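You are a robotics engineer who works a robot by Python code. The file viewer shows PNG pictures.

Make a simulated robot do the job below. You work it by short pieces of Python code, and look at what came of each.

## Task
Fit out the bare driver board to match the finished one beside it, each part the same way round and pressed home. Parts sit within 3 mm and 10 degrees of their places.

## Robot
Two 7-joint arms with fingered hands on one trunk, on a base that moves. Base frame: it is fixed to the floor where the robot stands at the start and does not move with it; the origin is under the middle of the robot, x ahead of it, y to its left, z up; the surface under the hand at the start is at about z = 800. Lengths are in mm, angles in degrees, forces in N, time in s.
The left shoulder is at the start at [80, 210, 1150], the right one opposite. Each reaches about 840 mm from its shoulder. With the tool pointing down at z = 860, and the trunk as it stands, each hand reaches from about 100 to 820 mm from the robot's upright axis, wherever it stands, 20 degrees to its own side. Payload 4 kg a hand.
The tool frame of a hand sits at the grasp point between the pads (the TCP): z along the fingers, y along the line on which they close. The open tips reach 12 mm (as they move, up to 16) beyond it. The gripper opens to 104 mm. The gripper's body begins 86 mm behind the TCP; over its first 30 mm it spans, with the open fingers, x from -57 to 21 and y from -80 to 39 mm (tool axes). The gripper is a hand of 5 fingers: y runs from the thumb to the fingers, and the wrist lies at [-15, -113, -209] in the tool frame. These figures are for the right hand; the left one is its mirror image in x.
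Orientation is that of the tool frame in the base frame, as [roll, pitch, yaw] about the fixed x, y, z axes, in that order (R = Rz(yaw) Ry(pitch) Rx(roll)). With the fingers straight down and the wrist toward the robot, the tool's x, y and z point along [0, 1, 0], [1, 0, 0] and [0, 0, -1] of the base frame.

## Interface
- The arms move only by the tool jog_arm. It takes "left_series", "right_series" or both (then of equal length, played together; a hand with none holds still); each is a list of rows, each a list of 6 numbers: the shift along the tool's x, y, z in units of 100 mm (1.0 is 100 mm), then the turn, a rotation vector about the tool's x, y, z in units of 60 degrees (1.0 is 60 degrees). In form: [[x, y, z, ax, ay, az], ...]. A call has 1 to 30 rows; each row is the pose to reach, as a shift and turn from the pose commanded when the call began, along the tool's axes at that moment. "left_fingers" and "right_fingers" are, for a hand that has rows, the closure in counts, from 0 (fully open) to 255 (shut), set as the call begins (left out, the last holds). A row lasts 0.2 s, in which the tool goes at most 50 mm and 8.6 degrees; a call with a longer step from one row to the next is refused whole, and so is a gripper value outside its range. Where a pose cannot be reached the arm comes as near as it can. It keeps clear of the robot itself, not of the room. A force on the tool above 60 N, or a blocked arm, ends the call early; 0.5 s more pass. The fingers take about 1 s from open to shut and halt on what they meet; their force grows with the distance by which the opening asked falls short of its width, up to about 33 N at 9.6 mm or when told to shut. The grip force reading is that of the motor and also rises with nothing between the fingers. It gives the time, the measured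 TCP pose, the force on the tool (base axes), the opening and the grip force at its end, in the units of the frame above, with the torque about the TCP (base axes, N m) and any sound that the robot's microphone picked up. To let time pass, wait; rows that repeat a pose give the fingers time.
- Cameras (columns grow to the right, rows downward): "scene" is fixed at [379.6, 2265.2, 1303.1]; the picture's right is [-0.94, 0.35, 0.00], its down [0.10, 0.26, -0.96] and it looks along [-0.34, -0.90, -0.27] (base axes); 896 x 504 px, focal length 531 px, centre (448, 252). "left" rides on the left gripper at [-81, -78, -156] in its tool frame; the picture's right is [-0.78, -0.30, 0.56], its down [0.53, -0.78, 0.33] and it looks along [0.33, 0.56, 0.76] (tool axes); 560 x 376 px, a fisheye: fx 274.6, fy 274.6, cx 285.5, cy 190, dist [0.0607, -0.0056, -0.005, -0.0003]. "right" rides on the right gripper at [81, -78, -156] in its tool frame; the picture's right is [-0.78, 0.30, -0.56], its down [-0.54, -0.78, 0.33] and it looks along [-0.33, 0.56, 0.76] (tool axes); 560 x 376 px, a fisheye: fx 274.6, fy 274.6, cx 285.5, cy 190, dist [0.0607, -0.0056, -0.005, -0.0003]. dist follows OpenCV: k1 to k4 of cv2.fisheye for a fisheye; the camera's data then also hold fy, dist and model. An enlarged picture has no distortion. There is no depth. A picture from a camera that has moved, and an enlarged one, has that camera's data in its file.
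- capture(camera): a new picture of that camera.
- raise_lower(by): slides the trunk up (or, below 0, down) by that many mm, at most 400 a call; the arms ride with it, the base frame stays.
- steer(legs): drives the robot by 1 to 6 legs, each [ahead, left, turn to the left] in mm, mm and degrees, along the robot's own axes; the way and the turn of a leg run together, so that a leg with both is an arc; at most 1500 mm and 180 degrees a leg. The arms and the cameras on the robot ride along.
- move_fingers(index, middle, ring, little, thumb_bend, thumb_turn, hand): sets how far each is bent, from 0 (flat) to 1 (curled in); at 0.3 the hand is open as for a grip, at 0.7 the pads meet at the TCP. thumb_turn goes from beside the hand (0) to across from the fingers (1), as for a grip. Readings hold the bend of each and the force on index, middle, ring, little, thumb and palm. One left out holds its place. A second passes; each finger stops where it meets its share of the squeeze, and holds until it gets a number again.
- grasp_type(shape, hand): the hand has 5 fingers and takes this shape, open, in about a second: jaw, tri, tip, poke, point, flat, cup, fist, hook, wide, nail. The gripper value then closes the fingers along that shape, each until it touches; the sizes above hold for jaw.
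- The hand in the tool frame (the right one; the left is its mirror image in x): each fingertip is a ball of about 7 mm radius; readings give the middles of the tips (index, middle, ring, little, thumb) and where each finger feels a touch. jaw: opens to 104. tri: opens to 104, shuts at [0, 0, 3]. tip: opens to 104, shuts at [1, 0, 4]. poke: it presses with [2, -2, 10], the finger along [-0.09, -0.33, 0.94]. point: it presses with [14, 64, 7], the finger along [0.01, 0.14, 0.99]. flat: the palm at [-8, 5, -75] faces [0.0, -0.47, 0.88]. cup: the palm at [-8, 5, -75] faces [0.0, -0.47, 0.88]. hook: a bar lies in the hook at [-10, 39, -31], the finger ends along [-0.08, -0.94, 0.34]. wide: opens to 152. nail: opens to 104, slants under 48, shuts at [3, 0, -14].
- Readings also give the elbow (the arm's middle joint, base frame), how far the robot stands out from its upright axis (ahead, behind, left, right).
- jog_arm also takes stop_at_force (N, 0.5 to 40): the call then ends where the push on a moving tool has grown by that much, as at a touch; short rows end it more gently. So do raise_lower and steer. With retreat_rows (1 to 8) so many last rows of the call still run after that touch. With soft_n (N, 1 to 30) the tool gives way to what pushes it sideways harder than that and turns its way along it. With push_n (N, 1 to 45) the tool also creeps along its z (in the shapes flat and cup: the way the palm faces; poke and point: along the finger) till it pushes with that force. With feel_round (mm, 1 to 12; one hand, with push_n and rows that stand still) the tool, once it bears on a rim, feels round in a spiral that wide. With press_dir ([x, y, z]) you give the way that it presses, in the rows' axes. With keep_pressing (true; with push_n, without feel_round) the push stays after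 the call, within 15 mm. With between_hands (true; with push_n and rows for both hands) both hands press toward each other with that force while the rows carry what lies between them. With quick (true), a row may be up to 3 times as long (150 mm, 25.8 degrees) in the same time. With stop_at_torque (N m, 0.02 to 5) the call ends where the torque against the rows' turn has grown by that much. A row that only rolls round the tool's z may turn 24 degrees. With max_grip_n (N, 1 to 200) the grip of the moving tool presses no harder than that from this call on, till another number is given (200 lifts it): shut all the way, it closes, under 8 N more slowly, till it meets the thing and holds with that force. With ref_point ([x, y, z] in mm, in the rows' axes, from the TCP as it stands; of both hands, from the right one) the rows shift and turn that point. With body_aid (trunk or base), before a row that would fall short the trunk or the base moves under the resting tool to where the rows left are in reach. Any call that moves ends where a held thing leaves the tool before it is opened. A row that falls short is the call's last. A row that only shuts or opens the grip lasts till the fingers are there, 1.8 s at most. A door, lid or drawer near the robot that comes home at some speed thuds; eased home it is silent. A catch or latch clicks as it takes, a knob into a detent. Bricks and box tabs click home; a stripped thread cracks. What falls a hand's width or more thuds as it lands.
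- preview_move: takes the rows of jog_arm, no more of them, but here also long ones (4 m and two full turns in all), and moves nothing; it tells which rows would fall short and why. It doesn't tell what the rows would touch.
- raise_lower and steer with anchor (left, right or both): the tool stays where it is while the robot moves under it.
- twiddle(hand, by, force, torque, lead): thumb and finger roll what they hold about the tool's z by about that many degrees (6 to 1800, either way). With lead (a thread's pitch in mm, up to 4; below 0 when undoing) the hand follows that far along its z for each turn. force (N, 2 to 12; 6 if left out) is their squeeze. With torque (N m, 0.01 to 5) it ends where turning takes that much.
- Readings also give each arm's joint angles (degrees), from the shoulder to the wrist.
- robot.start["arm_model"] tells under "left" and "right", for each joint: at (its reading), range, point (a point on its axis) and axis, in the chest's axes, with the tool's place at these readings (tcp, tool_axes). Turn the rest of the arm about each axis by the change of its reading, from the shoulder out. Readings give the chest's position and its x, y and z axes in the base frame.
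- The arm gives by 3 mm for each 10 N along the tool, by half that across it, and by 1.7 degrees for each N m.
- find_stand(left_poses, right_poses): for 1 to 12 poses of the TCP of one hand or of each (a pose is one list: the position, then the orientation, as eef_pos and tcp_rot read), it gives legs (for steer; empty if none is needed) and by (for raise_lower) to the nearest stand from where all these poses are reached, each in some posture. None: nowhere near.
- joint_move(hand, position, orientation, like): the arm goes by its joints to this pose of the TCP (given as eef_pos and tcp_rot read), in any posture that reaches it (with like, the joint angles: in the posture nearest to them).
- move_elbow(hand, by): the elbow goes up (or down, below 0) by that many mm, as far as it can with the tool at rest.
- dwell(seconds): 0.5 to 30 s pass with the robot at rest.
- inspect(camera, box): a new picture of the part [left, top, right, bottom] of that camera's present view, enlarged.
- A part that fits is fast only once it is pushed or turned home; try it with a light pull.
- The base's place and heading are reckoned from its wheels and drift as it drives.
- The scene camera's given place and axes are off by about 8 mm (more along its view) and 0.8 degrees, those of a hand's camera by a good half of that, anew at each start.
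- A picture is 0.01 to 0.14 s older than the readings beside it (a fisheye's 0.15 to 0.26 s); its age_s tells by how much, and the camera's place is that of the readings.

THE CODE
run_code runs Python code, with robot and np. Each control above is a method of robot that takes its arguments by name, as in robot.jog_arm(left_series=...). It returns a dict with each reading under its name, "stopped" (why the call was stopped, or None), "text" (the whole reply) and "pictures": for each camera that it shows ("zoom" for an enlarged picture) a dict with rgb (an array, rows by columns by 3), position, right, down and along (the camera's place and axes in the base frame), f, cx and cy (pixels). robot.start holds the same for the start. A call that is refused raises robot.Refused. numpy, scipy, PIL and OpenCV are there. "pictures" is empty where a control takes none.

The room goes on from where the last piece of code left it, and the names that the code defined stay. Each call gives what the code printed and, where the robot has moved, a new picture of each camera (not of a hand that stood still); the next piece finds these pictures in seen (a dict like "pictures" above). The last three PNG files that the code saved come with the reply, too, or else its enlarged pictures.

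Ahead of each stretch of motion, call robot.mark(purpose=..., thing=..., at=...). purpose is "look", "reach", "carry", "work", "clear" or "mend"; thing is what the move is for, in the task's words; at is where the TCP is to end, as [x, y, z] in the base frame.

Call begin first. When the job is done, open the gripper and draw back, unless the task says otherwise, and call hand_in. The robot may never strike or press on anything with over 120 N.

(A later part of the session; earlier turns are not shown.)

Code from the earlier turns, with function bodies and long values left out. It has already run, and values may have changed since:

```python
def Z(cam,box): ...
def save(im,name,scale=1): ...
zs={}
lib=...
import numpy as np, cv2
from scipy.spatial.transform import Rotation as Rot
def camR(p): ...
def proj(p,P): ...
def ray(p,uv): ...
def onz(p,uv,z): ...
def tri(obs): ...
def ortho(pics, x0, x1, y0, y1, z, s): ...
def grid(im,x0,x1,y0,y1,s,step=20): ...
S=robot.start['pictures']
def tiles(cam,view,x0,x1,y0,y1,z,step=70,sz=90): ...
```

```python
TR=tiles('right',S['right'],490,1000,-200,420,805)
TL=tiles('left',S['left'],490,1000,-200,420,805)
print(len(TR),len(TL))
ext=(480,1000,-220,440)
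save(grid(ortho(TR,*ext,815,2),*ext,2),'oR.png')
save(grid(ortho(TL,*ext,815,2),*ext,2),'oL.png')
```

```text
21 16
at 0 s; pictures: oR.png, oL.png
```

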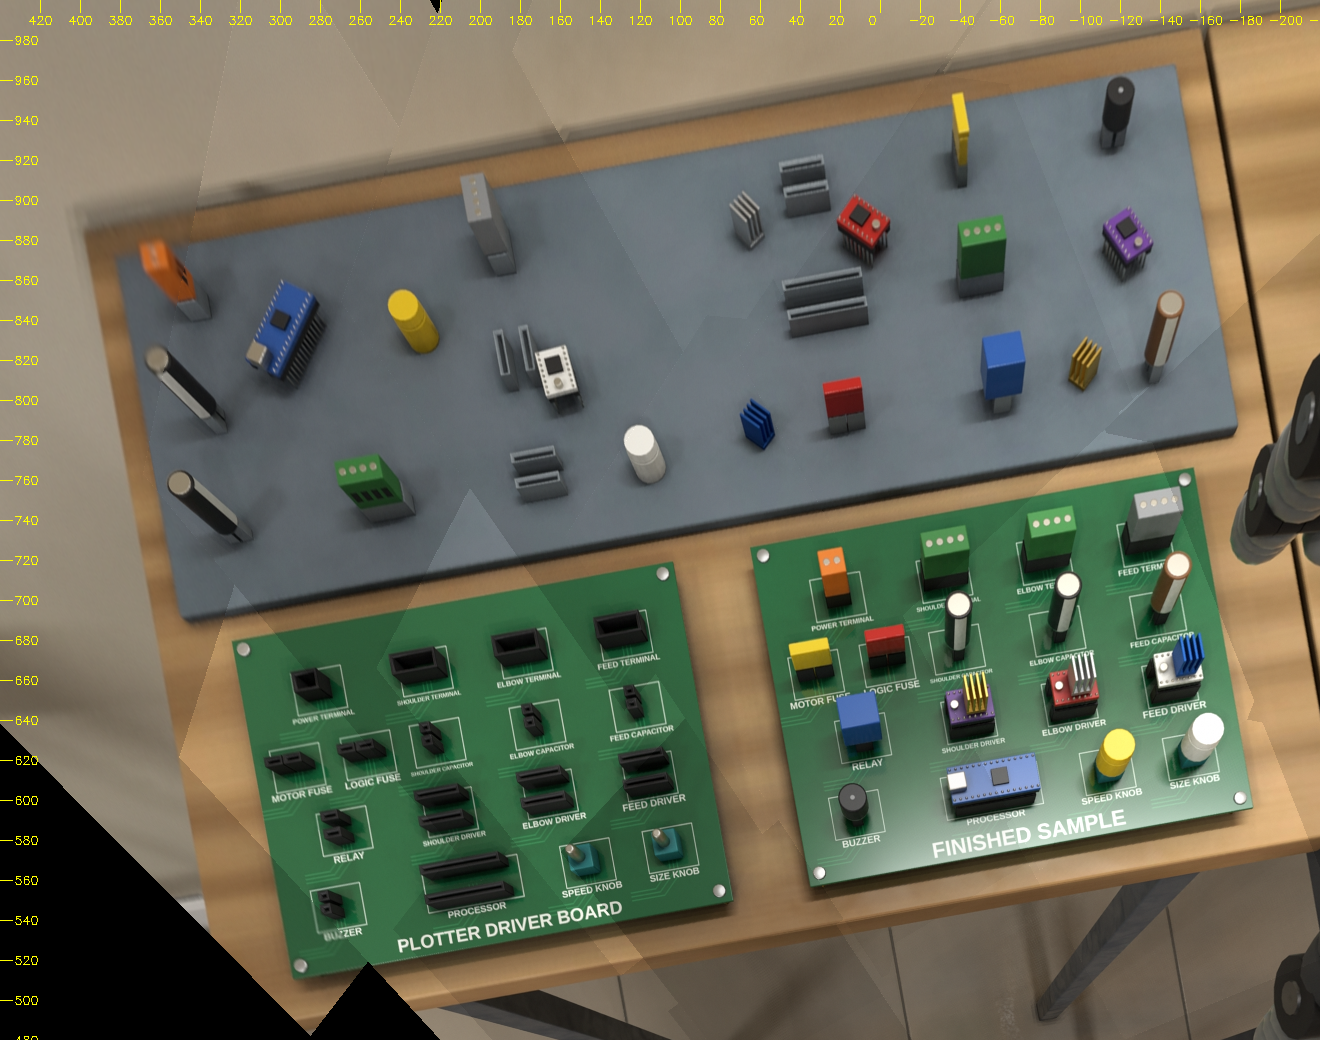

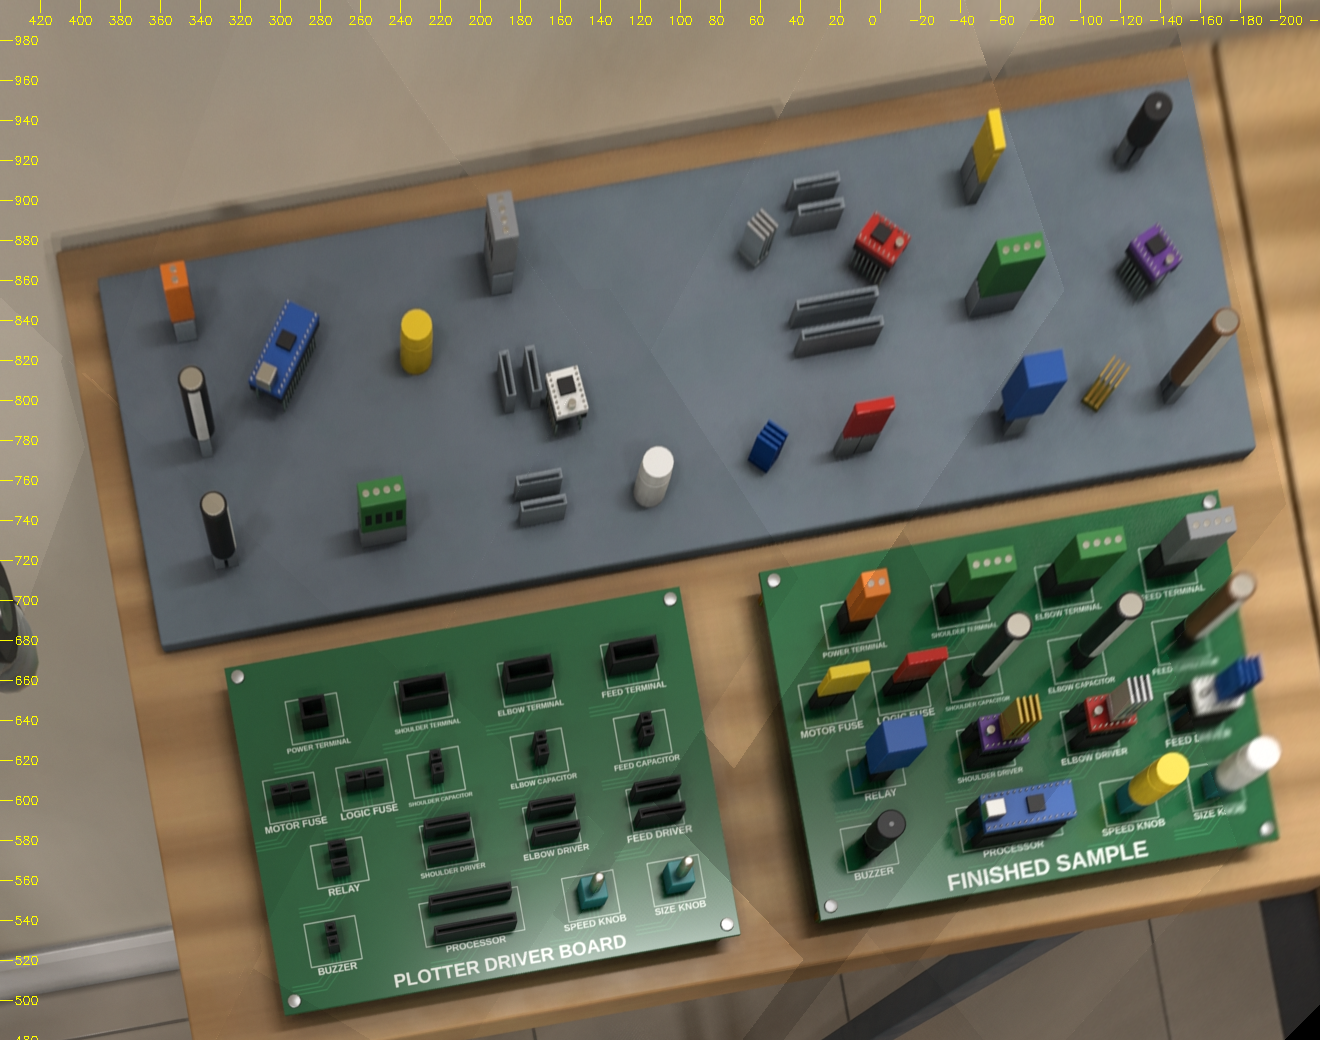

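```python
zs['w1']=Z('scene',[60,130,330,480])
zs['w2']=Z('scene',[180,30,420,210])
zs['w3']=Z('scene',[280,280,440,420])
for k in ['w1','w2','w3']: save(zs[k],k+'.png',1.3)
```

```text
at 0 s; pictures: w1.png, w2.png, w3.png
```

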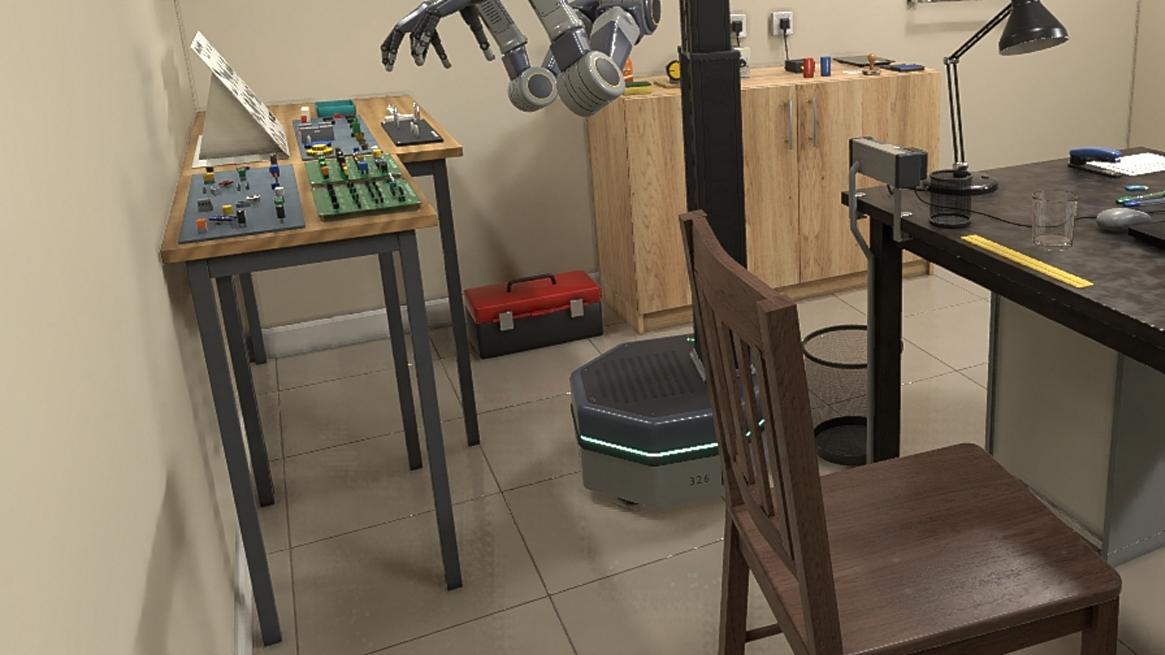

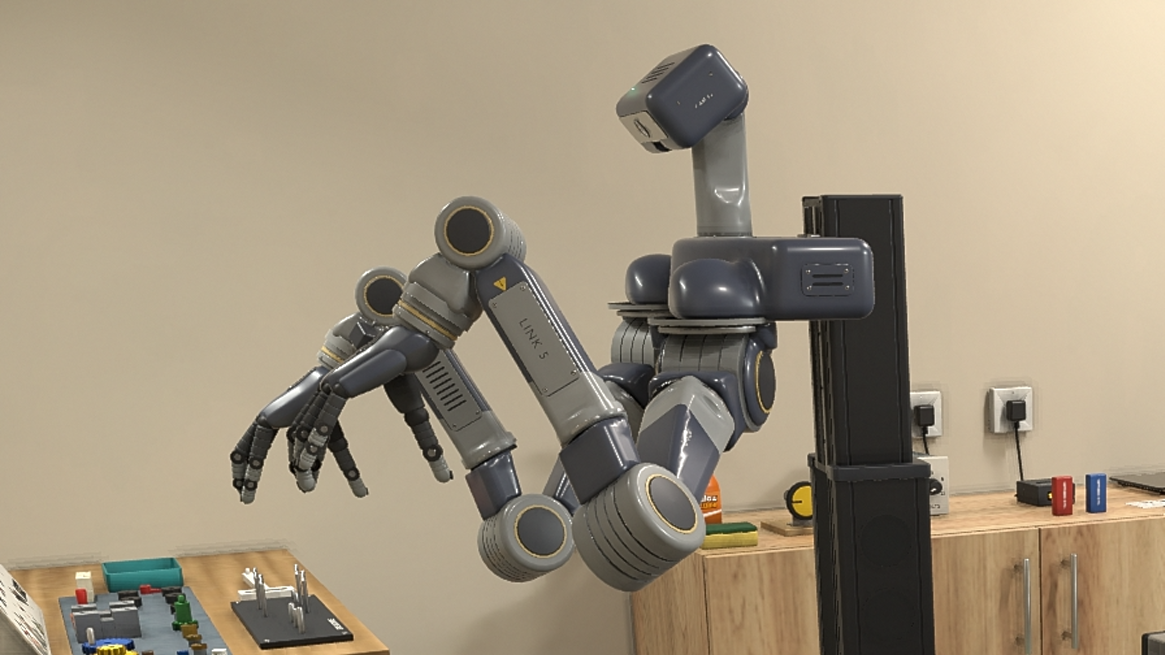

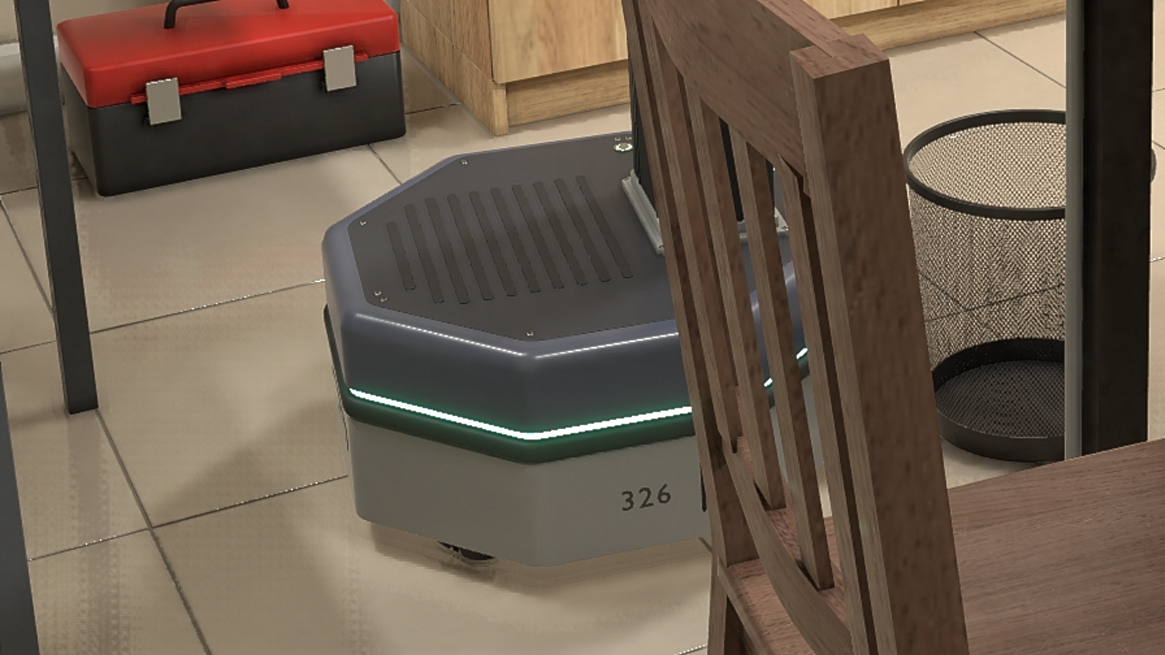

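```python
from scipy.optimize import least_squares
def o2w(px,ext,s,z): return np.array([ext[1]-px[1]/s, ext[3]-px[0]/s, z])
# features picked in the mosaics (z=815 plane): right px, left px, scene zoom px
F={'bTL':((243.5,649.5),(237.5,676.5),('c2',(355,540))),
   'bTR':((662.5,573.5),(670.5,599),('c2',(311,388))),
   'bBR':((719,890.5),(727,924.5),None),
   'bBL':((300.5,965.5),(294,1000.5),('c2',(921,468))),
   'sTL':((763,555),(774,580),('c2',(305,357))),
   'sTR':((1184.5,479.5),(1210,501),('c2',(273,238))),
   'sBR':((1240,798),(1267,829),('c2',(741,189))),
   'sBL':((819.5,872.5),(830.5,906),('c2',(813,301))),
   'mTL':((116,257),(98.5,280),('c1',(79,644))),
   'mTR':((1174,66),(1188,79),('c1',(171,216))),
   'mBR':((1237,425),(1254,448),('c1',(806,151))),
   'mBL':((181,616),(163,645),('c1',(887,540))),
   'buz':((1120.5,90),(1158.5,105),('c1',(277,171))),
   'capB':((181,483.5),(213.5,503.5),('c1',(722,415))),
   'capA':((157,358),(191.5,378),('c1',(473,445))),
   'capF':((1171,304),(1226,320.5),('c1',(682,98))),
}
obs={}
for k,(a,b,c) in F.items():
    o=[('right',ray(S['right'],proj(S['right'],o2w(a,ext,2,815)))),('left',ray(S['left'],proj(S['left'],o2w(b,ext,2,815))))]
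    if c: o.append(('scene',ray(zs[c[0]],np.array(c[1])/1.3)))
    obs[k]=o
cams=['right','left','scene'];keys=list(F)
def res(x):
    r=[];X=x[18:].reshape(-1,3)
    for i,c in enumerate(cams):
        sp,sr=(8,.8) if c=='scene' else (4.5,.45)
        r+=list(x[6*i:6*i+3]/sp)+list(np.degrees(x[6*i+3:6*i+6])/sr)
    for j,k in enumerate(keys):
        for c,d in obs[k]:
            i=cams.index(c);o=S[c]['position']+x[6*i:6*i+3];dd=Rot.from_rotvec(x[6*i+3:6*i+6]).apply(d)
            v=X[j]-o;r+=list((v-dd*(v@dd))/(0.6 if c=='scene' else .3))
    return np.array(r)
x0=np.concatenate([np.zeros(18)]+[o2w(F[k][0],ext,2,815) for k in keys])
sol=least_squares(res,x0,x_scale='jac');x=sol.x
for i,c in enumerate(cams): print(c,x[6*i:6*i+3].round(1),np.degrees(x[6*i+3:6*i+6]).round(2))
X0=dict(zip(keys,x[18:].reshape(-1,3)))
for k in keys: print(k,X0[k].round(1))
print(sol.cost)
for a,b in [('bTL','bTR'),('bBL','bBR'),('bTL','bBL'),('bTR','bBR'),('sTL','sTR'),('sTL','sBL'),('mTL','mTR'),('mTL','mBL')]: 
    d=X0[b]-X0[a];print(a,b,np.linalg.norm(d).round(1),np.degrees(np.arctan2(d[1],d[0])).round(2))
cam0={c:(x[6*i:6*i+3],x[6*i+3:6*i+6]) for i,c in enumerate(cams)}
```

```text
right [-9.1 -1.1  6.2] [ 0.14  0.26 -0.11]
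left [ 9.9  0.9 -5. ] [ 0.41 -0.11  0.04]
scene [-2.5  0.7 -3.9] [ 0.61 -0.47  0.75]
bTL [670.6 325.  813.3]
bTR [708.1 110.3 813.7]
bBR [546.7  82.2 813.5]
bBL [509.2 296.6 813.6]
sTL [717.1  59.1 813.7]
sTR [ 754.8 -155.2  813.6]
sBR [ 593.  -183.2  813.6]
sBL [555.8  31.  813.4]
mTL [879.1 397.3 805.6]
mTR [ 975.6 -152.5  805.5]
mBR [ 789.2 -184.8  806. ]
mBL [692.8 364.3 805.9]
buz [ 934.6 -119.9  825.2]
capB [733.6 331.7 837.1]
capA [792.7 342.2 837.4]
capF [ 816.7 -140.8  836.7]
15.646181138826998
bTL bTR 217.9 -80.09
bBL bBR 217.6 -80.09
bTL bBL 163.9 -170.03
bTR bBR 163.9 -170.13
sTL sTR 217.6 -80.04
sTL sBL 163.8 -170.1
mTL mTR 558.2 -80.05
mTL mBL 189.2 -169.94
at 0 s; pictures: none, as the robot has not moved
```

```python
def corr(p,c):
    q=dict(p);dp,dr=cam0[c];R=Rot.from_rotvec(dr)
    q['position']=p['position']+dp
    for k in ['right','down','along']: q[k]=R.apply(p[k])
    return q
Bc=(X0['bTL']+X0['bTR']+X0['bBR']+X0['bBL'])/4; yawB=9.92
U=np.array([np.sin(np.radians(yawB)),-np.cos(np.radians(yawB)),0]);V=np.array([np.cos(np.radians(yawB)),np.sin(np.radians(yawB)),0])
def uvz(P): P=np.asarray(P,float); return np.stack([(P-Bc)@U,(P-Bc)@V,P[...,2]],-1)
print(Bc)
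for k in keys: print(k,uvz(X0[k]).round(1))
zs['k1']=Z('left',[160,190,400,376]); zs['k2']=Z('scene',[100,380,260,490]); zs['k3']=Z('right',[320,40,520,220])
for k in ['k1','k2','k3']: save(zs[k],k+'.png',1.3)
w1=corr(zs['w1'],'scene')
for n,px,z in [('legFL',(454,588),0),('legRL',(271,643),0),('legFR',(415,469),0),('leg2FL',(472,444),0),('legRR',(265,503),0),('tableRL',(163,251),800),('tableFL',(437,214),800),('base',(581,487),30),('base2',(657,506),30)]:
    P=onz(w1,np.array(px)/1.3,z);print(n,P.round(0),uvz(P).round(0))
```

```text
[608.66360405 203.5220408  813.52810439]
bTL [-109.    82.   813.3]
bTR [108.9  81.9 813.7]
bBR [108.8 -81.9 813.5]
bBL [-108.8  -81.9  813.6]
sTL [160.9  82.  813.7]
sTR [378.5  82.1 813.6]
sBR [378.2 -82.1 813.6]
sBL [160.8 -81.8 813.4]
mTL [-144.3  299.8  805.6]
mTR [413.9 300.1 805.5]
mBR [413.6 110.9 806. ]
mBL [-143.9  110.6  805.9]
buz [374.7 265.3 825.2]
capB [-104.7  145.2  837.1]
capA [-104.9  205.2  837.4]
capF [375.  145.6 836.7]
legFL [534. 342.   0.] [-149.  -50.    0.]
legRL [861. 398.   0.] [-148.  282.    0.]
legFR [ 631. -200.    0.] [402. -48.   0.]
leg2FL [ 494. -286.    0.] [ 463. -197.    0.]
legRR [ 960. -156.    0.] [414. 284.   0.]
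tableRL [895. 426. 800.] [-170.  321.  800.]
tableFL [477. 346. 800.] [-163. -105.  800.]
base [248.  84.  30.] [  56. -376.   30.]
base2 [ 92. 229.  30.] [-114. -505.   30.]
at 0 s; pictures: k1.png, k2.png, k3.png
```

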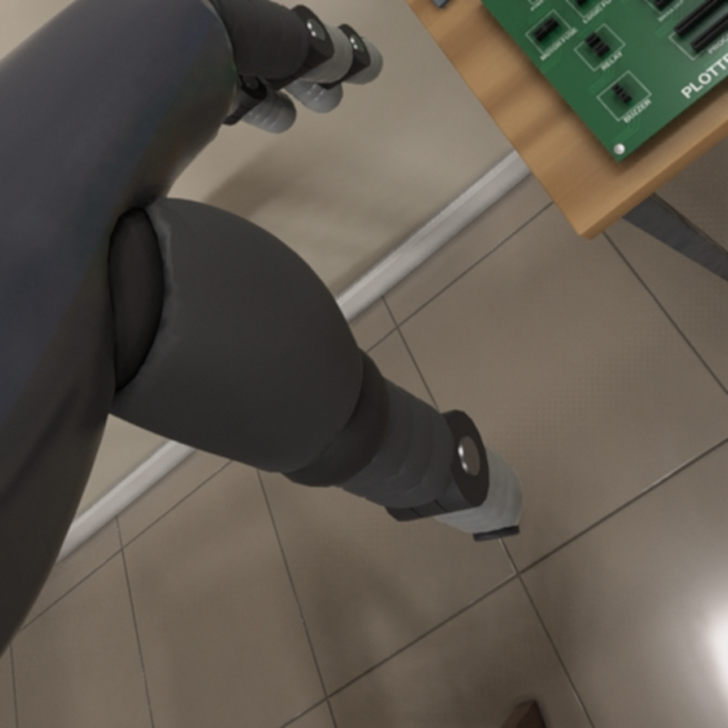

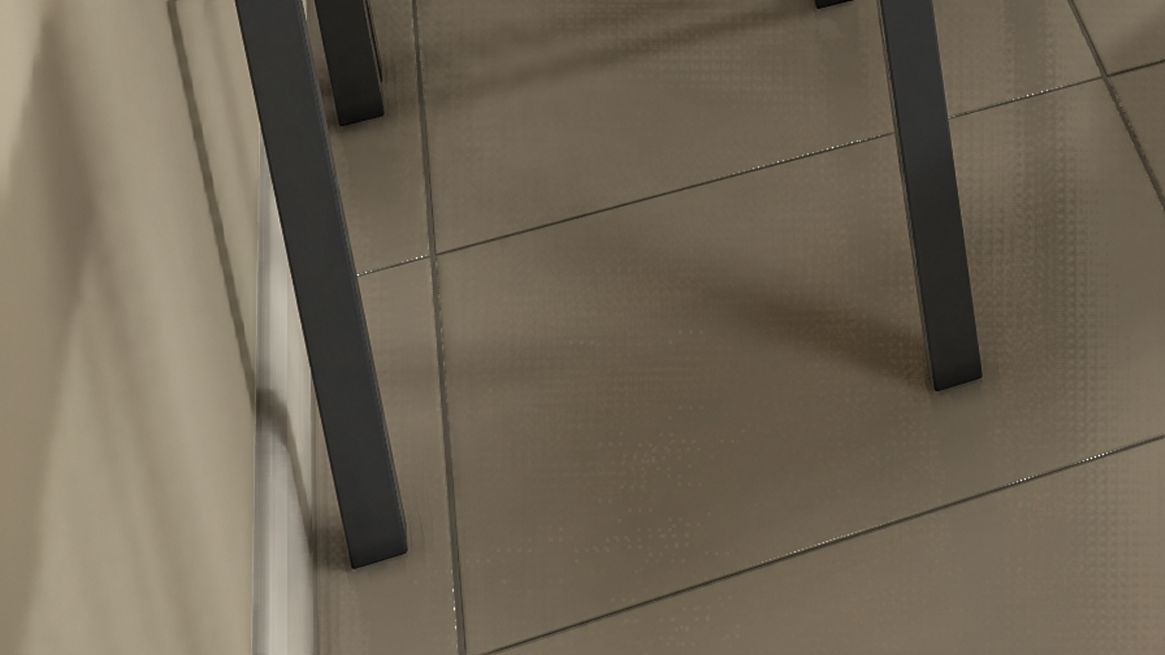

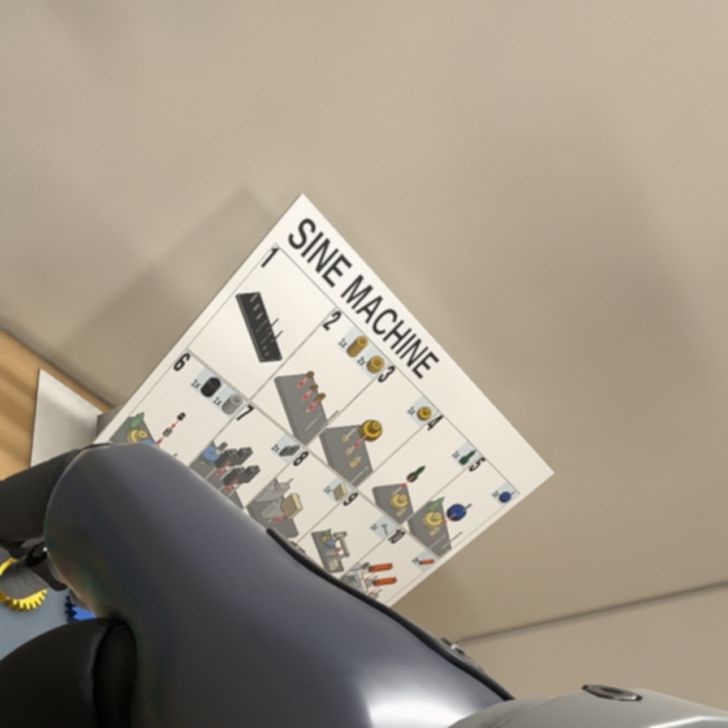

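```python
k1=corr(zs['k1'],'left');k2=corr(zs['k2'],'scene');k3=corr(zs['k3'],'right')
for px in [(529,174),(350,317),(191,454),(62,562)]: print('skirt',uvz(onz(k1,np.array(px)/1.3,0)).round(0))
print('skirt scene',uvz(onz(k2,np.array((316,640))/1.3,0)).round(0))
w3=corr(zs['w1'],'scene')
P,e=tri([(k3,np.array((302,194))/1.3),(w3,np.array((191,46))/1.3)]);print('sign top near',uvz(P).round(0),e)
c3=corr(zs['c3'],'left');c1=corr(zs['c1'],'scene')
P,e=tri([(c3,np.array((368,375))/1.3),(c1,np.array((788,113))/1.3)]);print('sign bottom near',uvz(P).round(0),e)
cR=corr(S['right'],'right');cL=corr(S['left'],'left')
def tri2(a,b):
    pa=proj(S['right'],o2w(a,ext,2,815));pb=proj(S['left'],o2w(b,ext,2,815))
    P,e=tri([(cR,pa),(cL,pb)]);return P,e
parts0={'power':((154,253),(174,274)),'capA':((157,358),(191.5,378)),'capB':((181,483.5),(213.5,503.5)),'proc':((281,320),(286,340)),
'knobY':((403,305),(416,325)),'termA':((358,468),(381,490)),'termF':((477,198),(503,215)),'drvW':((555,365),(567,385)),'knobW':((639,440),(658,462)),
'hsB':((757,415),(772,436)),'hsS':((745,206),(762,223)),'drvR':((860,215),(882,232)),'fuseR':((842,385),(875,404)),'fuseY':((960,114),(996,130)),
'termB':((982,230),(1021,247)),'relay':((1002,351),(1046,369)),'hsG':((1088,351),(1116,370)),'drvP':((1127,227),(1157,243)),'buz':((1120.5,90),(1158.5,105)),'capF':((1171,304),(1226,320.5))}
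for k,(a,b) in parts0.items():
    P,e=tri2(a,b);print(k,uvz(P).round(1),e)
print()
samp0={'power':((832,562),(874,581)),'termS':((945,541),(991,561)),'termE':((1051,521),(1100,542)),'termF':((1158,503),(1210,522)),'fuseY':((809,647),(843,671)),'fuseR':((884,634),(927,656)),
'capS':((959,603),(1018,625)),'capE':((1068,584),(1130,605)),'capF':((1178,565),(1243,585)),'relay':((858,711),(902,735)),'buz':((852.5,797),(892,825)),'knobY':((1119,744),(1173,769)),'knobW':((1208,728),(1264,752)),'procchip':((1000,776),(1036,802)),
'potP':((954,705),(991,731)),'hsG':((977,686),(1026,709)),'hsS':((1083,666),(1137,688))}
for k,(a,b) in samp0.items():
    P,e=tri2(a,b);print(k,(uvz(P)-[269.6,0,0]).round(1),e)
```

```text
skirt [-319.  315.    0.]
skirt [-817.  323.    0.]
skirt [-1352.   313.     0.]
skirt [-1854.   310.     0.]
skirt scene [-212.  312.    0.]
sign top near [ 504.  264. 1066.] [1.04, 1.04]
sign bottom near [504. 114. 803.] [0.14, 0.14]
power [-105.   266.6  828.4] [0.12, 0.12]
capA [-104.8  205.   837.6] [0.08, 0.08]
capB [-104.7  145.3  837. ] [0.27, 0.27]
proc [-56.8 237.  818.3] [0.18, 0.18]
knobY [  6.7 229.4 821.4] [0.06, 0.06]
termA [-25.  145.7 828.9] [0.01, 0.01]
termF [ 55.1 265.6 828.4] [0.24, 0.24]
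drvW [ 75.1 190.3 818.5] [0.18, 0.18]
knobW [110.8 142.1 821.8] [0.03, 0.03]
hsB [170.5 149.5 816.6] [0.1, 0.1]
hsS [182.9 252.2 817.8] [0.15, 0.15]
drvR [238.8 235.9 819.1] [0.11, 0.11]
fuseR [214.7 145.3 827.5] [0.15, 0.15]
fuseY [294.5 265.  827.2] [0.0, 0.0]
termB [294.8 205.5 829. ] [0.04, 0.04]
relay [293.3 142.8 832.2] [0.1, 0.1]
hsG [339.5 149.5 818.6] [0.06, 0.06]
drvP [369.2 206.5 819. ] [0.15, 0.15]
buz [374.5 264.8 825.5] [0.0, 0.0]
capF [375.  145.6 836.8] [0.11, 0.11]

power [-74.7  56.4 834.1] [0.52, 0.52]
termS [-19.6  55.8 834.7] [0.22, 0.22]
termE [ 31.9  55.7 835. ] [0.05, 0.05]
termF [ 84.   55.7 834.7] [0.22, 0.22]
fuseY [-93.   21.  829.3] [0.03, 0.03]
fuseR [-56.2  17.7 834. ] [0.19, 0.19]
capS [-19.7  18.5 843.5] [0.24, 0.24]
capE [ 31.9  18.3 843.7] [0.14, 0.14]
capF [ 84.   18.  843.8] [0.04, 0.04]
relay [-74.9 -17.4 835.2] [0.03, 0.03]
buz [-84.8 -56.5 832.4] [0.32, 0.32]
knobY [ 44.7 -56.1 837.2] [0.17, 0.17]
knobW [ 88.  -55.6 836.6] [0.02, 0.02]
procchip [-11.8 -55.7 826.8] [0.27, 0.27]
potP [-28.3 -18.9 828.6] [0.13, 0.13]
hsG [-16.9 -16.3 836.4] [0.07, 0.07]
hsS [ 34.1 -16.6 837.8] [0.12, 0.12]
at 0 s; pictures: none, as the robot has not moved
```

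```python
AM=robot.start['arm_model']
def rotm(a,t):
    a=a/np.linalg.norm(a);K=np.array([[0,-a[2],a[1]],[a[2],0,-a[0]],[-a[1],a[0],0]]);return np.eye(3)+np.sin(t)*K+(1-np.cos(t))*K@K
ARM={h:dict(at=np.array(AM[h]['at']),rng=np.array(AM[h]['range']),pt=np.array(AM[h]['point']),ax=np.array(AM[h]['axis']),tcp=np.array(AM[h]['tcp']),R=np.array(AM[h]['tool_axes']).T) for h in AM}
def fk(h,q,full=False):
    m=ARM[h];R=np.eye(3);t=np.zeros(3);pts=[];axs=[]
    for i in range(7):
        p=R@m['pt'][i]+t;a=R@m['ax'][i];pts.append(p);axs.append(a)
        Ri=rotm(a,np.radians(q[i]-m['at'][i]));R=Ri@R;t=Ri@(t-p)+p
    P=R@m['tcp']+t;RR=R@m['R']
    return (P,RR,np.array(pts),np.array(axs)) if full else (P,RR)
def ik(h,P,R,q0,it=60,margin=3):
    m=ARM[h];q=np.array(q0,float);lo=m['rng'][:,0]+margin;hi=m['rng'][:,1]-margin;q=np.clip(q,lo,hi)
    for k in range(it):
        p,r,pts,axs=fk(h,q,True)
        e=np.concatenate([P-p,200*Rot.from_matrix(R@r.T).as_rotvec()])
        if np.linalg.norm(e)<0.5: return q,True
        J=np.concatenate([np.cross(axs,p-pts).T,200*axs.T])
        w=np.ones(7)
        for _ in range(3):
            Jw=J*w;dq=w*(Jw.T@np.linalg.solve(Jw@Jw.T+100*np.eye(6),e));dq=np.degrees(dq)
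            bad=((q>=hi-1e-6)&(dq>0))|((q<=lo+1e-6)&(dq<0))
            if not bad.any(): break
            w[bad]=0
        s=min(1,15/max(1e-9,np.abs(dq).max()));q=np.clip(q+s*dq,lo,hi)
    return q,False
def Rdown(psi):
    # psi: heading of tool y (thumb->fingers), degrees from +x
    c,s=np.cos(np.radians(psi)),np.sin(np.radians(psi))
    y=np.array([c,s,0]);z=np.array([0,0,-1.]);return np.stack([np.cross(y,z),y,z],1)
print(Rdown(0))
import time
def yawrange(h,Pc):
    # Pc in chest frame; follow continuous branch
    q,ok=ik(h,Pc,Rdown(0),ARM[h]['at'],100)
    psi0=0
    if not ok:
        for psi0 in [20,-20,40,-40,60,-60]:
            q,ok=ik(h,Pc,Rdown(psi0),ARM[h]['at'],100)
            if ok:break
    if not ok: return None
    out=[]
    for sg in (-1,1):
        qq=q.copy();psi=psi0
        while abs(psi)<200:
            q2,ok=ik(h,Pc,Rdown(psi+sg*10),qq,30)
            if not ok:break
            qq=q2;psi+=sg*10
        out.append(psi)
    return out
t=time.time()
for dz in [-320,-420]:
  print('dz',dz)
  for x in [350,450,550,650,750]:
    print(x,[yawrange('right',np.array([x,y,dz])) for y in [200,100,0,-100,-200,-300,-400]])
print(time.time()-t)
```

```text
[[-0.  1.  0.]
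 [ 1.  0.  0.]
 [ 0.  0. -1.]]
dz -320
350 [[-90, 190], [-140, 200], [-170, 200], [-200, 200], [-200, 200], [-200, 200], [-200, 190]]
450 [[-60, 140], [-110, 180], [-150, 200], [-180, 200], [-200, 200], [-200, 190], [-200, 170]]
550 [[-30, 90], [-60, 120], [-100, 130], [-140, 150], [-160, 160], [-170, 130], [-150, 100]]
650 [None, [-30, 70], [-60, 80], [-80, 90], [-90, 80], [-100, 70], [-100, 50]]
750 [None, None, None, [-30, 30], [-40, 30], [-40, 10], [-30, -10]]
dz -420
350 [[-70, 160], [-130, 200], [-160, 200], [-190, 80], [-200, 100], [-200, 110], [-200, 180]]
450 [[-40, 120], [-90, 150], [-140, 200], [-170, 200], [-190, 200], [-200, 180], [-200, 160]]
550 [[-10, 80], [-50, 100], [-80, 120], [-110, 130], [-140, 120], [-140, 110], [-140, 80]]
650 [None, [-10, 50], [-40, 70], [-60, 70], [-80, 70], [-90, 50], [-80, 30]]
750 [None, None, None, None, [-10, 0], None, None]
16.227853775024414
at 0 s; pictures: none, as the robot has not moved
```

```python
P,e=tri([(k1,np.array((530,703))/1.3),(w1,np.array((692,213))/1.3)]);print('chair top corner',P.round(0),e)
for z in [850,900,950,1000]: print(z,onz(w1,np.array((692,213))/1.3,z).round(0))
def W(u,v,z): return np.array([Bc[0],Bc[1],0])+u*U+v*V+np.array([0,0,z])
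def zoomat(cam,view,P,mm,minpx=30):
    uv=proj(view,P);d=np.linalg.norm(np.asarray(P)-view['position']);h=max(minpx/2,view['f']*mm/2/d)
    H,Wd=view['rgb'].shape[:2]
    b=[max(0,uv[0]-h),max(0,uv[1]-h),min(Wd,uv[0]+h),min(H,uv[1]+h)]
    return Z(cam,np.round(b))
def crop(p,P,mm,out=280):
    # virtual camera looking straight at P, upright
    P=np.asarray(P,float);a=P-p['position'];d=np.linalg.norm(a);a/=d
    r=np.cross(a,[0,0,1.]);r/=np.linalg.norm(r);dn=np.cross(a,r)
    q=dict(position=p['position'],right=r,down=dn,along=a,f=out*d/mm,cx=out/2,cy=out/2)
    v,u=np.mgrid[0:out,0:out];D=ray(q,np.stack([u+.5,v+.5],-1))
    uv=proj(p,p['position']+D*100).astype(np.float32)
    q['rgb']=cv2.remap(p['rgb'],uv[...,0]-.5,uv[...,1]-.5,cv2.INTER_CUBIC);return q
def sheet(ims,n,labels=None):
    ims=[(i['rgb'] if isinstance(i,dict) else i).copy() for i in ims]
    if labels:
        for i,l in zip(ims,labels): cv2.putText(i,str(l),(4,14),0,.5,(255,255,0),1)
    while len(ims)%n: ims.append(np.zeros_like(ims[0]))
    return np.vstack([np.hstack(ims[i:i+n]) for i in range(0,len(ims),n)])
PM={k:uvz(tri2(*parts0[k])[0]) for k in parts0}
cS=corr(S['scene'],'scene')
ims=[];lab=[];Z0={}
for k in ['fuseY','fuseR','relay','buz','power','capA','capB','termA']:
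    for c,view in [('right',cR),('left',cL),('scene',cS)]:
        P=W(PM[k][0],PM[k][1],(PM[k][2]+806)/2)
        try: z=corr(zoomat(c,view,P,60),c);Z0[k,c]=z;ims.append(crop(z,P,44,220));lab.append(k+' '+c)
        except Exception as ex: print(k,c,ex); ims.append(np.zeros((220,220,3),np.uint8));lab.append('')
save(sheet(ims,6,lab),'sheet1.png')
ims=[];lab=[]
SM={k:uvz(tri2(*samp0[k])[0]) for k in samp0}
for k in ['fuseY','fuseR','relay','buz','power','knobY','knobW','hsS']:
    for c,view in [('right',cR),('left',cL),('scene',cS)]:
        P=W(SM[k][0],SM[k][1],(SM[k][2]+814)/2)
        try: z=corr(zoomat(c,view,P,60),c);Z0['s'+k,c]=z;ims.append(crop(z,P,44,220));lab.append(k+' '+c)
        except Exception as ex: print(k,c,ex); ims.append(np.zeros((220,220,3),np.uint8));lab.append('')
save(sheet(ims,6,lab),'sheet2.png')
```

```text
chair top corner [150. 527. 781.] [115.11, 115.11]
850 [ 67. 683. 850.]
900 [101. 859. 900.]
950 [ 136. 1035.  950.]
1000 [ 170. 1212. 1000.]
buz left -1 is not a number from 0 to 376
power right -3 is not a number from 0 to 376
at 0 s; pictures: sheet1.png, sheet2.png
```

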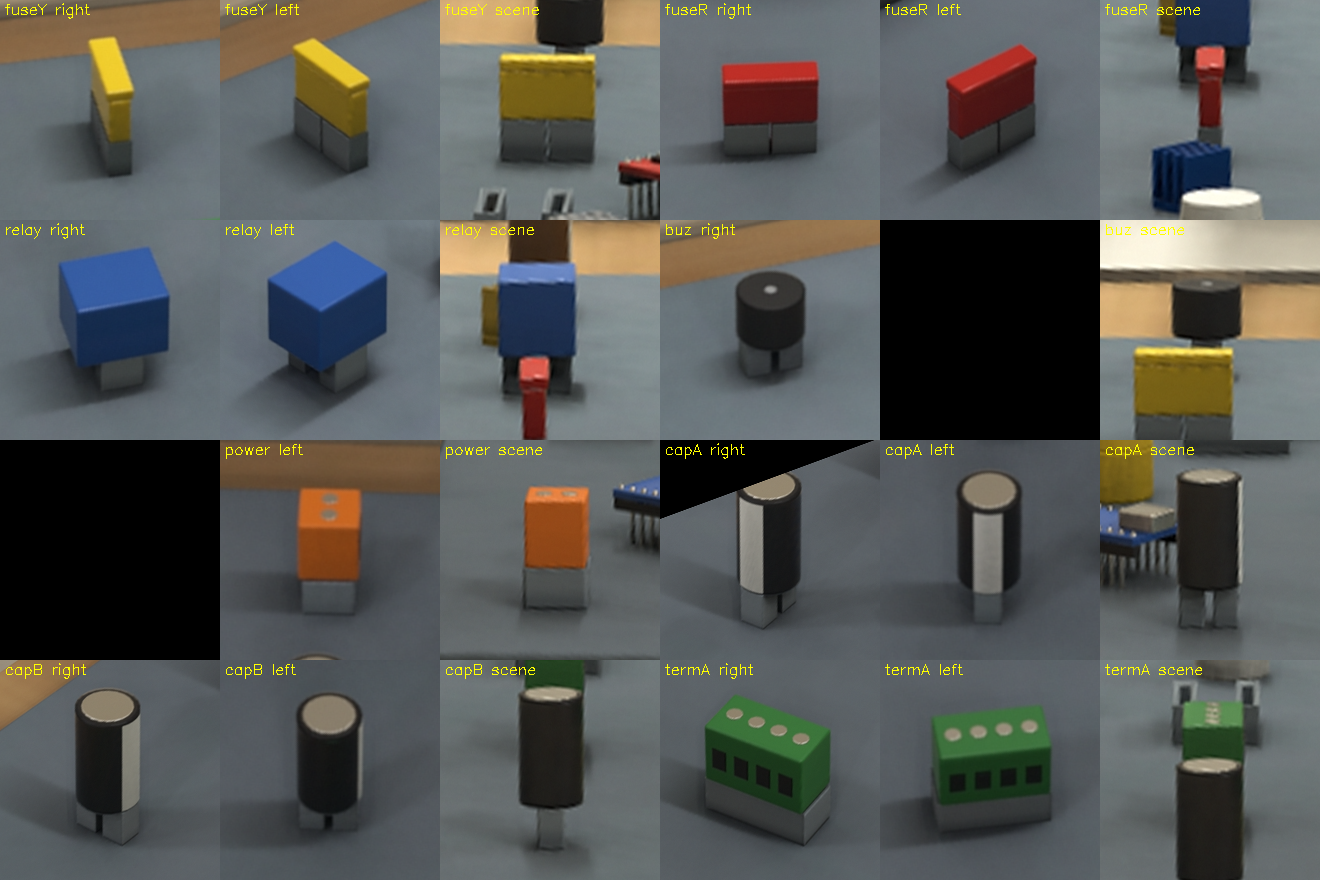

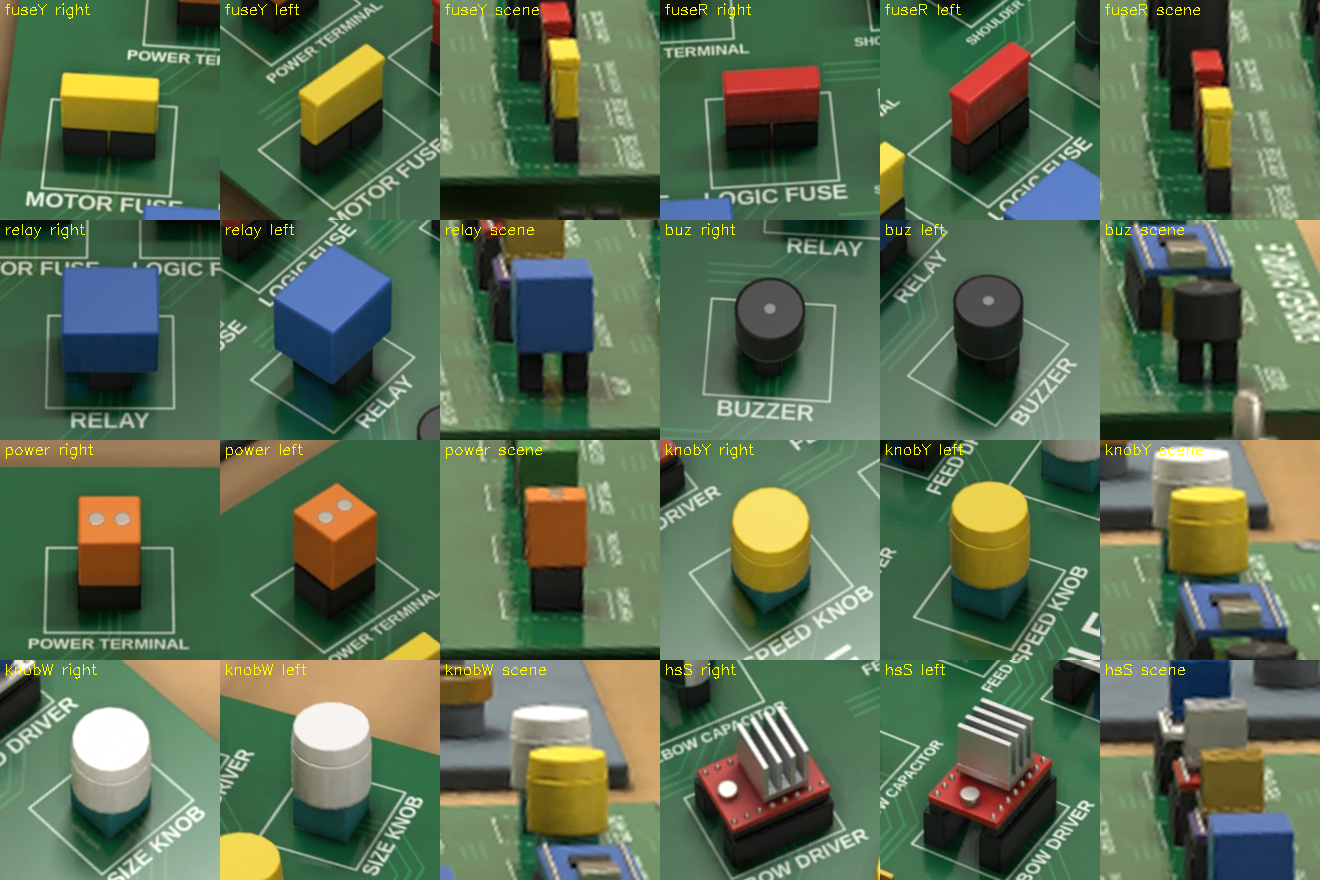

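```python
for px in [(692,213),(775,300),(765,305)]:
    P,e=tri([(k1,np.array((530,703))/1.3),(w1,np.array(px)/1.3)]);print(px,P.round(0),e)
for z in [0,450,800,900]: print('left ray',z,onz(k1,np.array((530,703))/1.3,z).round(0))
for px in [(597,437),(527,367),(425,395),(437,490)]: print('seat',px,onz(cS,np.array(px),450).round(0))
for z in [850,900,950,1000]: print(z,onz(w1,np.array((692,213))/1.3,z).round(0),onz(w1,np.array((775,300))/1.3,z).round(0))
save(Z('left',[230,320,370,376]),'k4.png')
```

```text
(692, 213) [150. 527. 781.] [115.11, 115.11]
(775, 300) [ 75. 636. 625.] [161.98, 161.98]
(765, 305) [ 83. 634. 619.] [152.14, 152.14]
left ray 0 [120. 935.   0.]
left ray 450 [204. 683. 450.]
left ray 800 [269. 487. 800.]
left ray 900 [288. 430. 900.]
seat (597, 437) [-379. 1293.  450.]
seat (527, 367) [-383.  906.  450.]
seat (425, 395) [-23. 950. 450.]
seat (437, 490) [  69. 1331.  450.]
850 [ 67. 683. 850.] [  52. 1124.  850.]
900 [101. 859. 900.] [  88. 1251.  900.]
950 [ 136. 1035.  950.] [ 125. 1378.  950.]
1000 [ 170. 1212. 1000.] [ 161. 1505. 1000.]
at 0 s; pictures: k4.png
```

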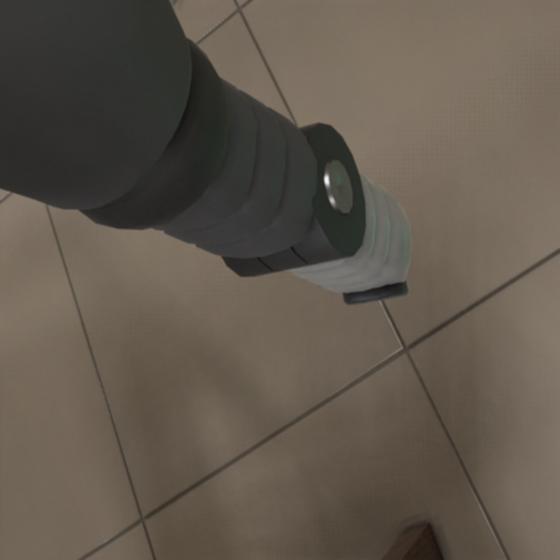

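```python
plan=[('termB',(295,205),0,(-20,56),0),('termA',(-25,145),90,(32,56),-90),('termA2',(-25,145),0,(32,56),180),('termF',(55,265),90,(84,56),0),('termF2',(55,265),0,(84,56),-90),('power',(-105,265),0,(-75,56),90),
('fuseY',(295,265),-90,(-93,18),0),('fuseY2',(295,265),0,(-93,18),90),('buz',(375,265),-45,(-85,-56),45),('proc',(-57,237),52,(-12,-56),0),('drvP',(369,206),-61,(-20,-18),180),('drvP2',(369,206),29,(-20,-18),-90),
('drvR',(239,236),-38,(32,-18),180),('drvR2',(239,236),52,(32,-18),-90),('drvW',(75,190),90,(84,-18),0),('capB',(-105,145),45,(-20,18),-45)]
def track(h,q,Pa,pa,Pb,pb):
    n=int(max(abs(pb-pa)/10,np.linalg.norm(Pb-Pa)/40,1))+1;ok=True
    for s in np.linspace(0,1,n+1)[1:]:
        q,ok=ik(h,Pa+(Pb-Pa)*s,Rdown(pa+(pb-pa)*s),q,30)
    return q,ok
for ub,vb,tz in [(-20,-385,1150),(-20,-385,1200),(20,-385,1200)]:
    print(ub,vb,tz);ch=lambda uv:np.array([uv[1]-vb,-(uv[0]-ub),828-tz])
    q0,_=ik('right',ch((100,100)),Rdown(0),ARM['right']['at'],100)
    for n,a,pa,b,pb in plan:
        q,o1=track('right',q0,ch((100,100)),0,ch(a),pa);e1=fk('right',q,True)[2][3]
        q2,o2=track('right',q,ch(a),pa,ch(b),pb);e2=fk('right',q2,True)[2][3]
        print(' ',n,o1,(e1+[0,0,tz]).round(0),int(q[3]),int(q[5]),'|',o2,(e2+[0,0,tz]).round(0),q2.round(0))
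```

```text
-20 -385 1150
  termB True [ 254. -172.  910.] 80 -80 | True [ 115. -135.  862.] [-59.  20.  25. 104. -27. -89.  25.]
  termA True [ 264. -123.  931.] 62 -101 | True [149.  -6. 942.] [ -67.   49.   51.   73.  -76. -112.   93.]
  termA2 True [170. -96. 888.] 86 -80 | True [ 356. -262. 1049.] [   6.   71.  -80.   53.   96. -112. -130.]
  termF False [ 364. -188. 1063.] 5 -82 | True [  97. -176.  852.] [-47.  11.  29. 115. -15. -88.  12.]
  termF2 True [254. -98. 935.] 63 -69 | True [151. -29. 922.] [ -64.   43.   50.   82.  -73. -111.   86.]
  power True [266. -49. 981.] 39 -63 | True [ 197. -110.  894.] [ -38.   35.   23.   83.   23. -103.  -65.]
  fuseY True [ 339. -153. 1014.] 30 -86 | True [ 104. -108.  869.] [-71.  24.  25.  99. -35. -91.  36.]
  fuseY2 True [ 292. -183.  942.] 64 -72 | True [ 172. -117.  881.] [ -42.   30.   21.   90.   24. -102.  -59.]
  buz True [ 307. -181.  959.] 57 -66 | True [  84. -184.  851.] [-63.   9.  19. 116.  -2. -88.  -2.]
  proc True [277. -99. 955.] 52 -74 | True [  72. -209.  849.] [-70.   4.  17. 121. -30. -99.  41.]
  drvP True [ 278. -156.  933.] 70 -75 | True [ 338. -248. 1004.] [   4.   62.  -72.   68.   91. -112. -114.]
  drvP2 True [ 300. -248.  951.] 59 -90 | True [ 75.  24. 963.] [ -86.   53.   66.   78.  -85. -112.  100.]
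  drvR True [ 255. -125.  923.] 72 -74 | True [ 330. -296. 1011.] [  14.   63.  -78.   74.   94. -112. -116.]
  drvR2 True [ 310. -214.  960.] 52 -93 | True [ 74.   3. 939.] [ -86.   47.   66.   88.  -83. -112.   92.]
  drvW True [ 303. -165.  957.] 50 -103 | True [  48. -236.  852.] [-52.  -4.  23. 128. -15. -91.  24.]
  capB True [203. -89. 906.] 75 -78 | True [116. -92. 877.] [ -68.   28.   24.   93.  -52. -110.   69.]
-20 -385 1200
  termB True [ 237. -172.  948.] 76 -72 | True [  98. -158.  905.] [-60.  14.  26.  99. -26. -80.  30.]
  termA True [ 252. -128.  970.] 57 -94 | True [153. -42. 964.] [ -62.   41.   42.   69.  -63. -112.  102.]
  termA2 True [ 154. -109.  928.] 81 -72 | True [ 339. -246. 1056.] [   3.   62.  -71.   47.   83. -112. -135.]
  termF False [ 356. -188. 1090.] 5 -76 | True [  73. -201.  900.] [-49.   4.  30. 110. -13. -78.  17.]
  termF2 True [ 243. -103.  974.] 59 -61 | True [150. -68. 946.] [ -58.   35.   41.   77.  -61. -112.   95.]
  power True [ 263.  -54. 1023.] 33 -56 | True [ 181. -121.  933.] [-38.  31.  24.  78.  24. -95. -69.]
  fuseY True [ 337. -162. 1057.] 22 -81 | True [  92. -130.  911.] [-74.  19.  27.  94. -34. -83.  41.]
  fuseY2 True [ 280. -183.  980.] 59 -65 | True [ 156. -131.  921.] [-42.  25.  21.  85.  25. -94. -63.]
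  buz True [ 298. -182.  998.] 52 -59 | True [  69. -214.  899.] [-64.   2.  19. 111.  -1. -76.  -0.]
  proc True [ 269. -104.  995.] 46 -67 | True [  61. -242.  901.] [-71.  -3.  17. 116. -28. -90.  49.]
  drvP True [ 265. -156.  972.] 65 -68 | True [ 315. -235. 1017.] [   1.   54.  -67.   63.   79. -112. -120.]
  drvP2 True [ 289. -246.  990.] 54 -84 | True [ 80.  -3. 983.] [ -84.   45.   62.   74.  -75. -111.  107.]
  drvR True [ 241. -127.  962.] 68 -67 | True [ 309. -284. 1023.] [  13.   55.  -75.   70.   83. -112. -122.]
  drvR2 True [ 301. -215.  999.] 47 -86 | True [ 75. -28. 962.] [ -85.   39.   63.   84.  -72. -111.   99.]
  drvW True [ 295. -167.  997.] 45 -97 | True [  24. -265.  909.] [-50. -11.  20. 122. -15. -80.  30.]
  capB True [190. -99. 945.] 71 -70 | True [ 104. -111.  918.] [ -70.   23.   27.   89.  -49. -104.   75.]
20 -385 1200
  termB True [ 222. -161.  942.] 78 -71 | True [ 108. -136.  910.] [-62.  19.  24.  94. -30. -81.  35.]
  termA True [ 254. -116.  977.] 54 -90 | True [158. -23. 980.] [ -63.   46.   42.   61.  -64. -112.  107.]
  termA2 True [161. -93. 937.] 76 -72 | True [ 340. -207. 1054.] [  -5.   62.  -64.   41.   79. -112. -135.]
  termF False [ 354. -169. 1090.] 5 -74 | True [  83. -189.  900.] [-53.   7.  27. 107. -18. -79.  23.]
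  termF2 True [244. -92. 980.] 55 -60 | True [152. -48. 959.] [ -61.   39.   42.   71.  -63. -112.  100.]
  power True [ 278.  -42. 1053.] 20 -53 | True [ 184. -104.  940.] [-42.  34.  24.  74.  21. -91. -66.]
  fuseY True [ 335. -147. 1059.] 21 -83 | True [ 100. -104.  920.] [-74.  25.  25.  87. -37. -83.  45.]
  fuseY2 True [ 269. -168.  973.] 62 -64 | True [ 164. -118.  928.] [-44.  28.  18.  80.  24. -90. -59.]
  buz True [ 288. -165.  990.] 54 -61 | True [  82. -187.  900.] [-66.   8.  17. 105.  -5. -76.   4.]
  proc True [ 273.  -92. 1006.] 41 -63 | True [  73. -209.  899.] [-74.   4.  16. 110. -32. -91.  51.]
  drvP True [ 254. -143.  966.] 67 -71 | True [ 314. -195. 1016.] [  -8.   54.  -59.   56.   76. -112. -120.]
  drvP2 True [ 278. -223.  976.] 61 -84 | True [ 90.  12. 999.] [ -82.   50.   60.   65.  -75. -112.  113.]
  drvR True [ 234. -118.  961.] 67 -69 | True [ 314. -247. 1018.] [   4.   54.  -69.   65.   80. -112. -120.]
  drvR2 True [ 292. -196.  990.] 51 -85 | True [ 80. -11. 976.] [ -84.   43.   61.   76.  -74. -112.  105.]
  drvW True [ 292. -153.  998.] 44 -94 | True [  45. -249.  903.] [-56.  -6.  18. 118. -20. -83.  36.]
  capB True [197. -85. 955.] 65 -67 | True [110. -85. 929.] [ -72.   29.   26.   81.  -51. -104.   79.]
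at 0 s; pictures: none, as the robot has not moved
```

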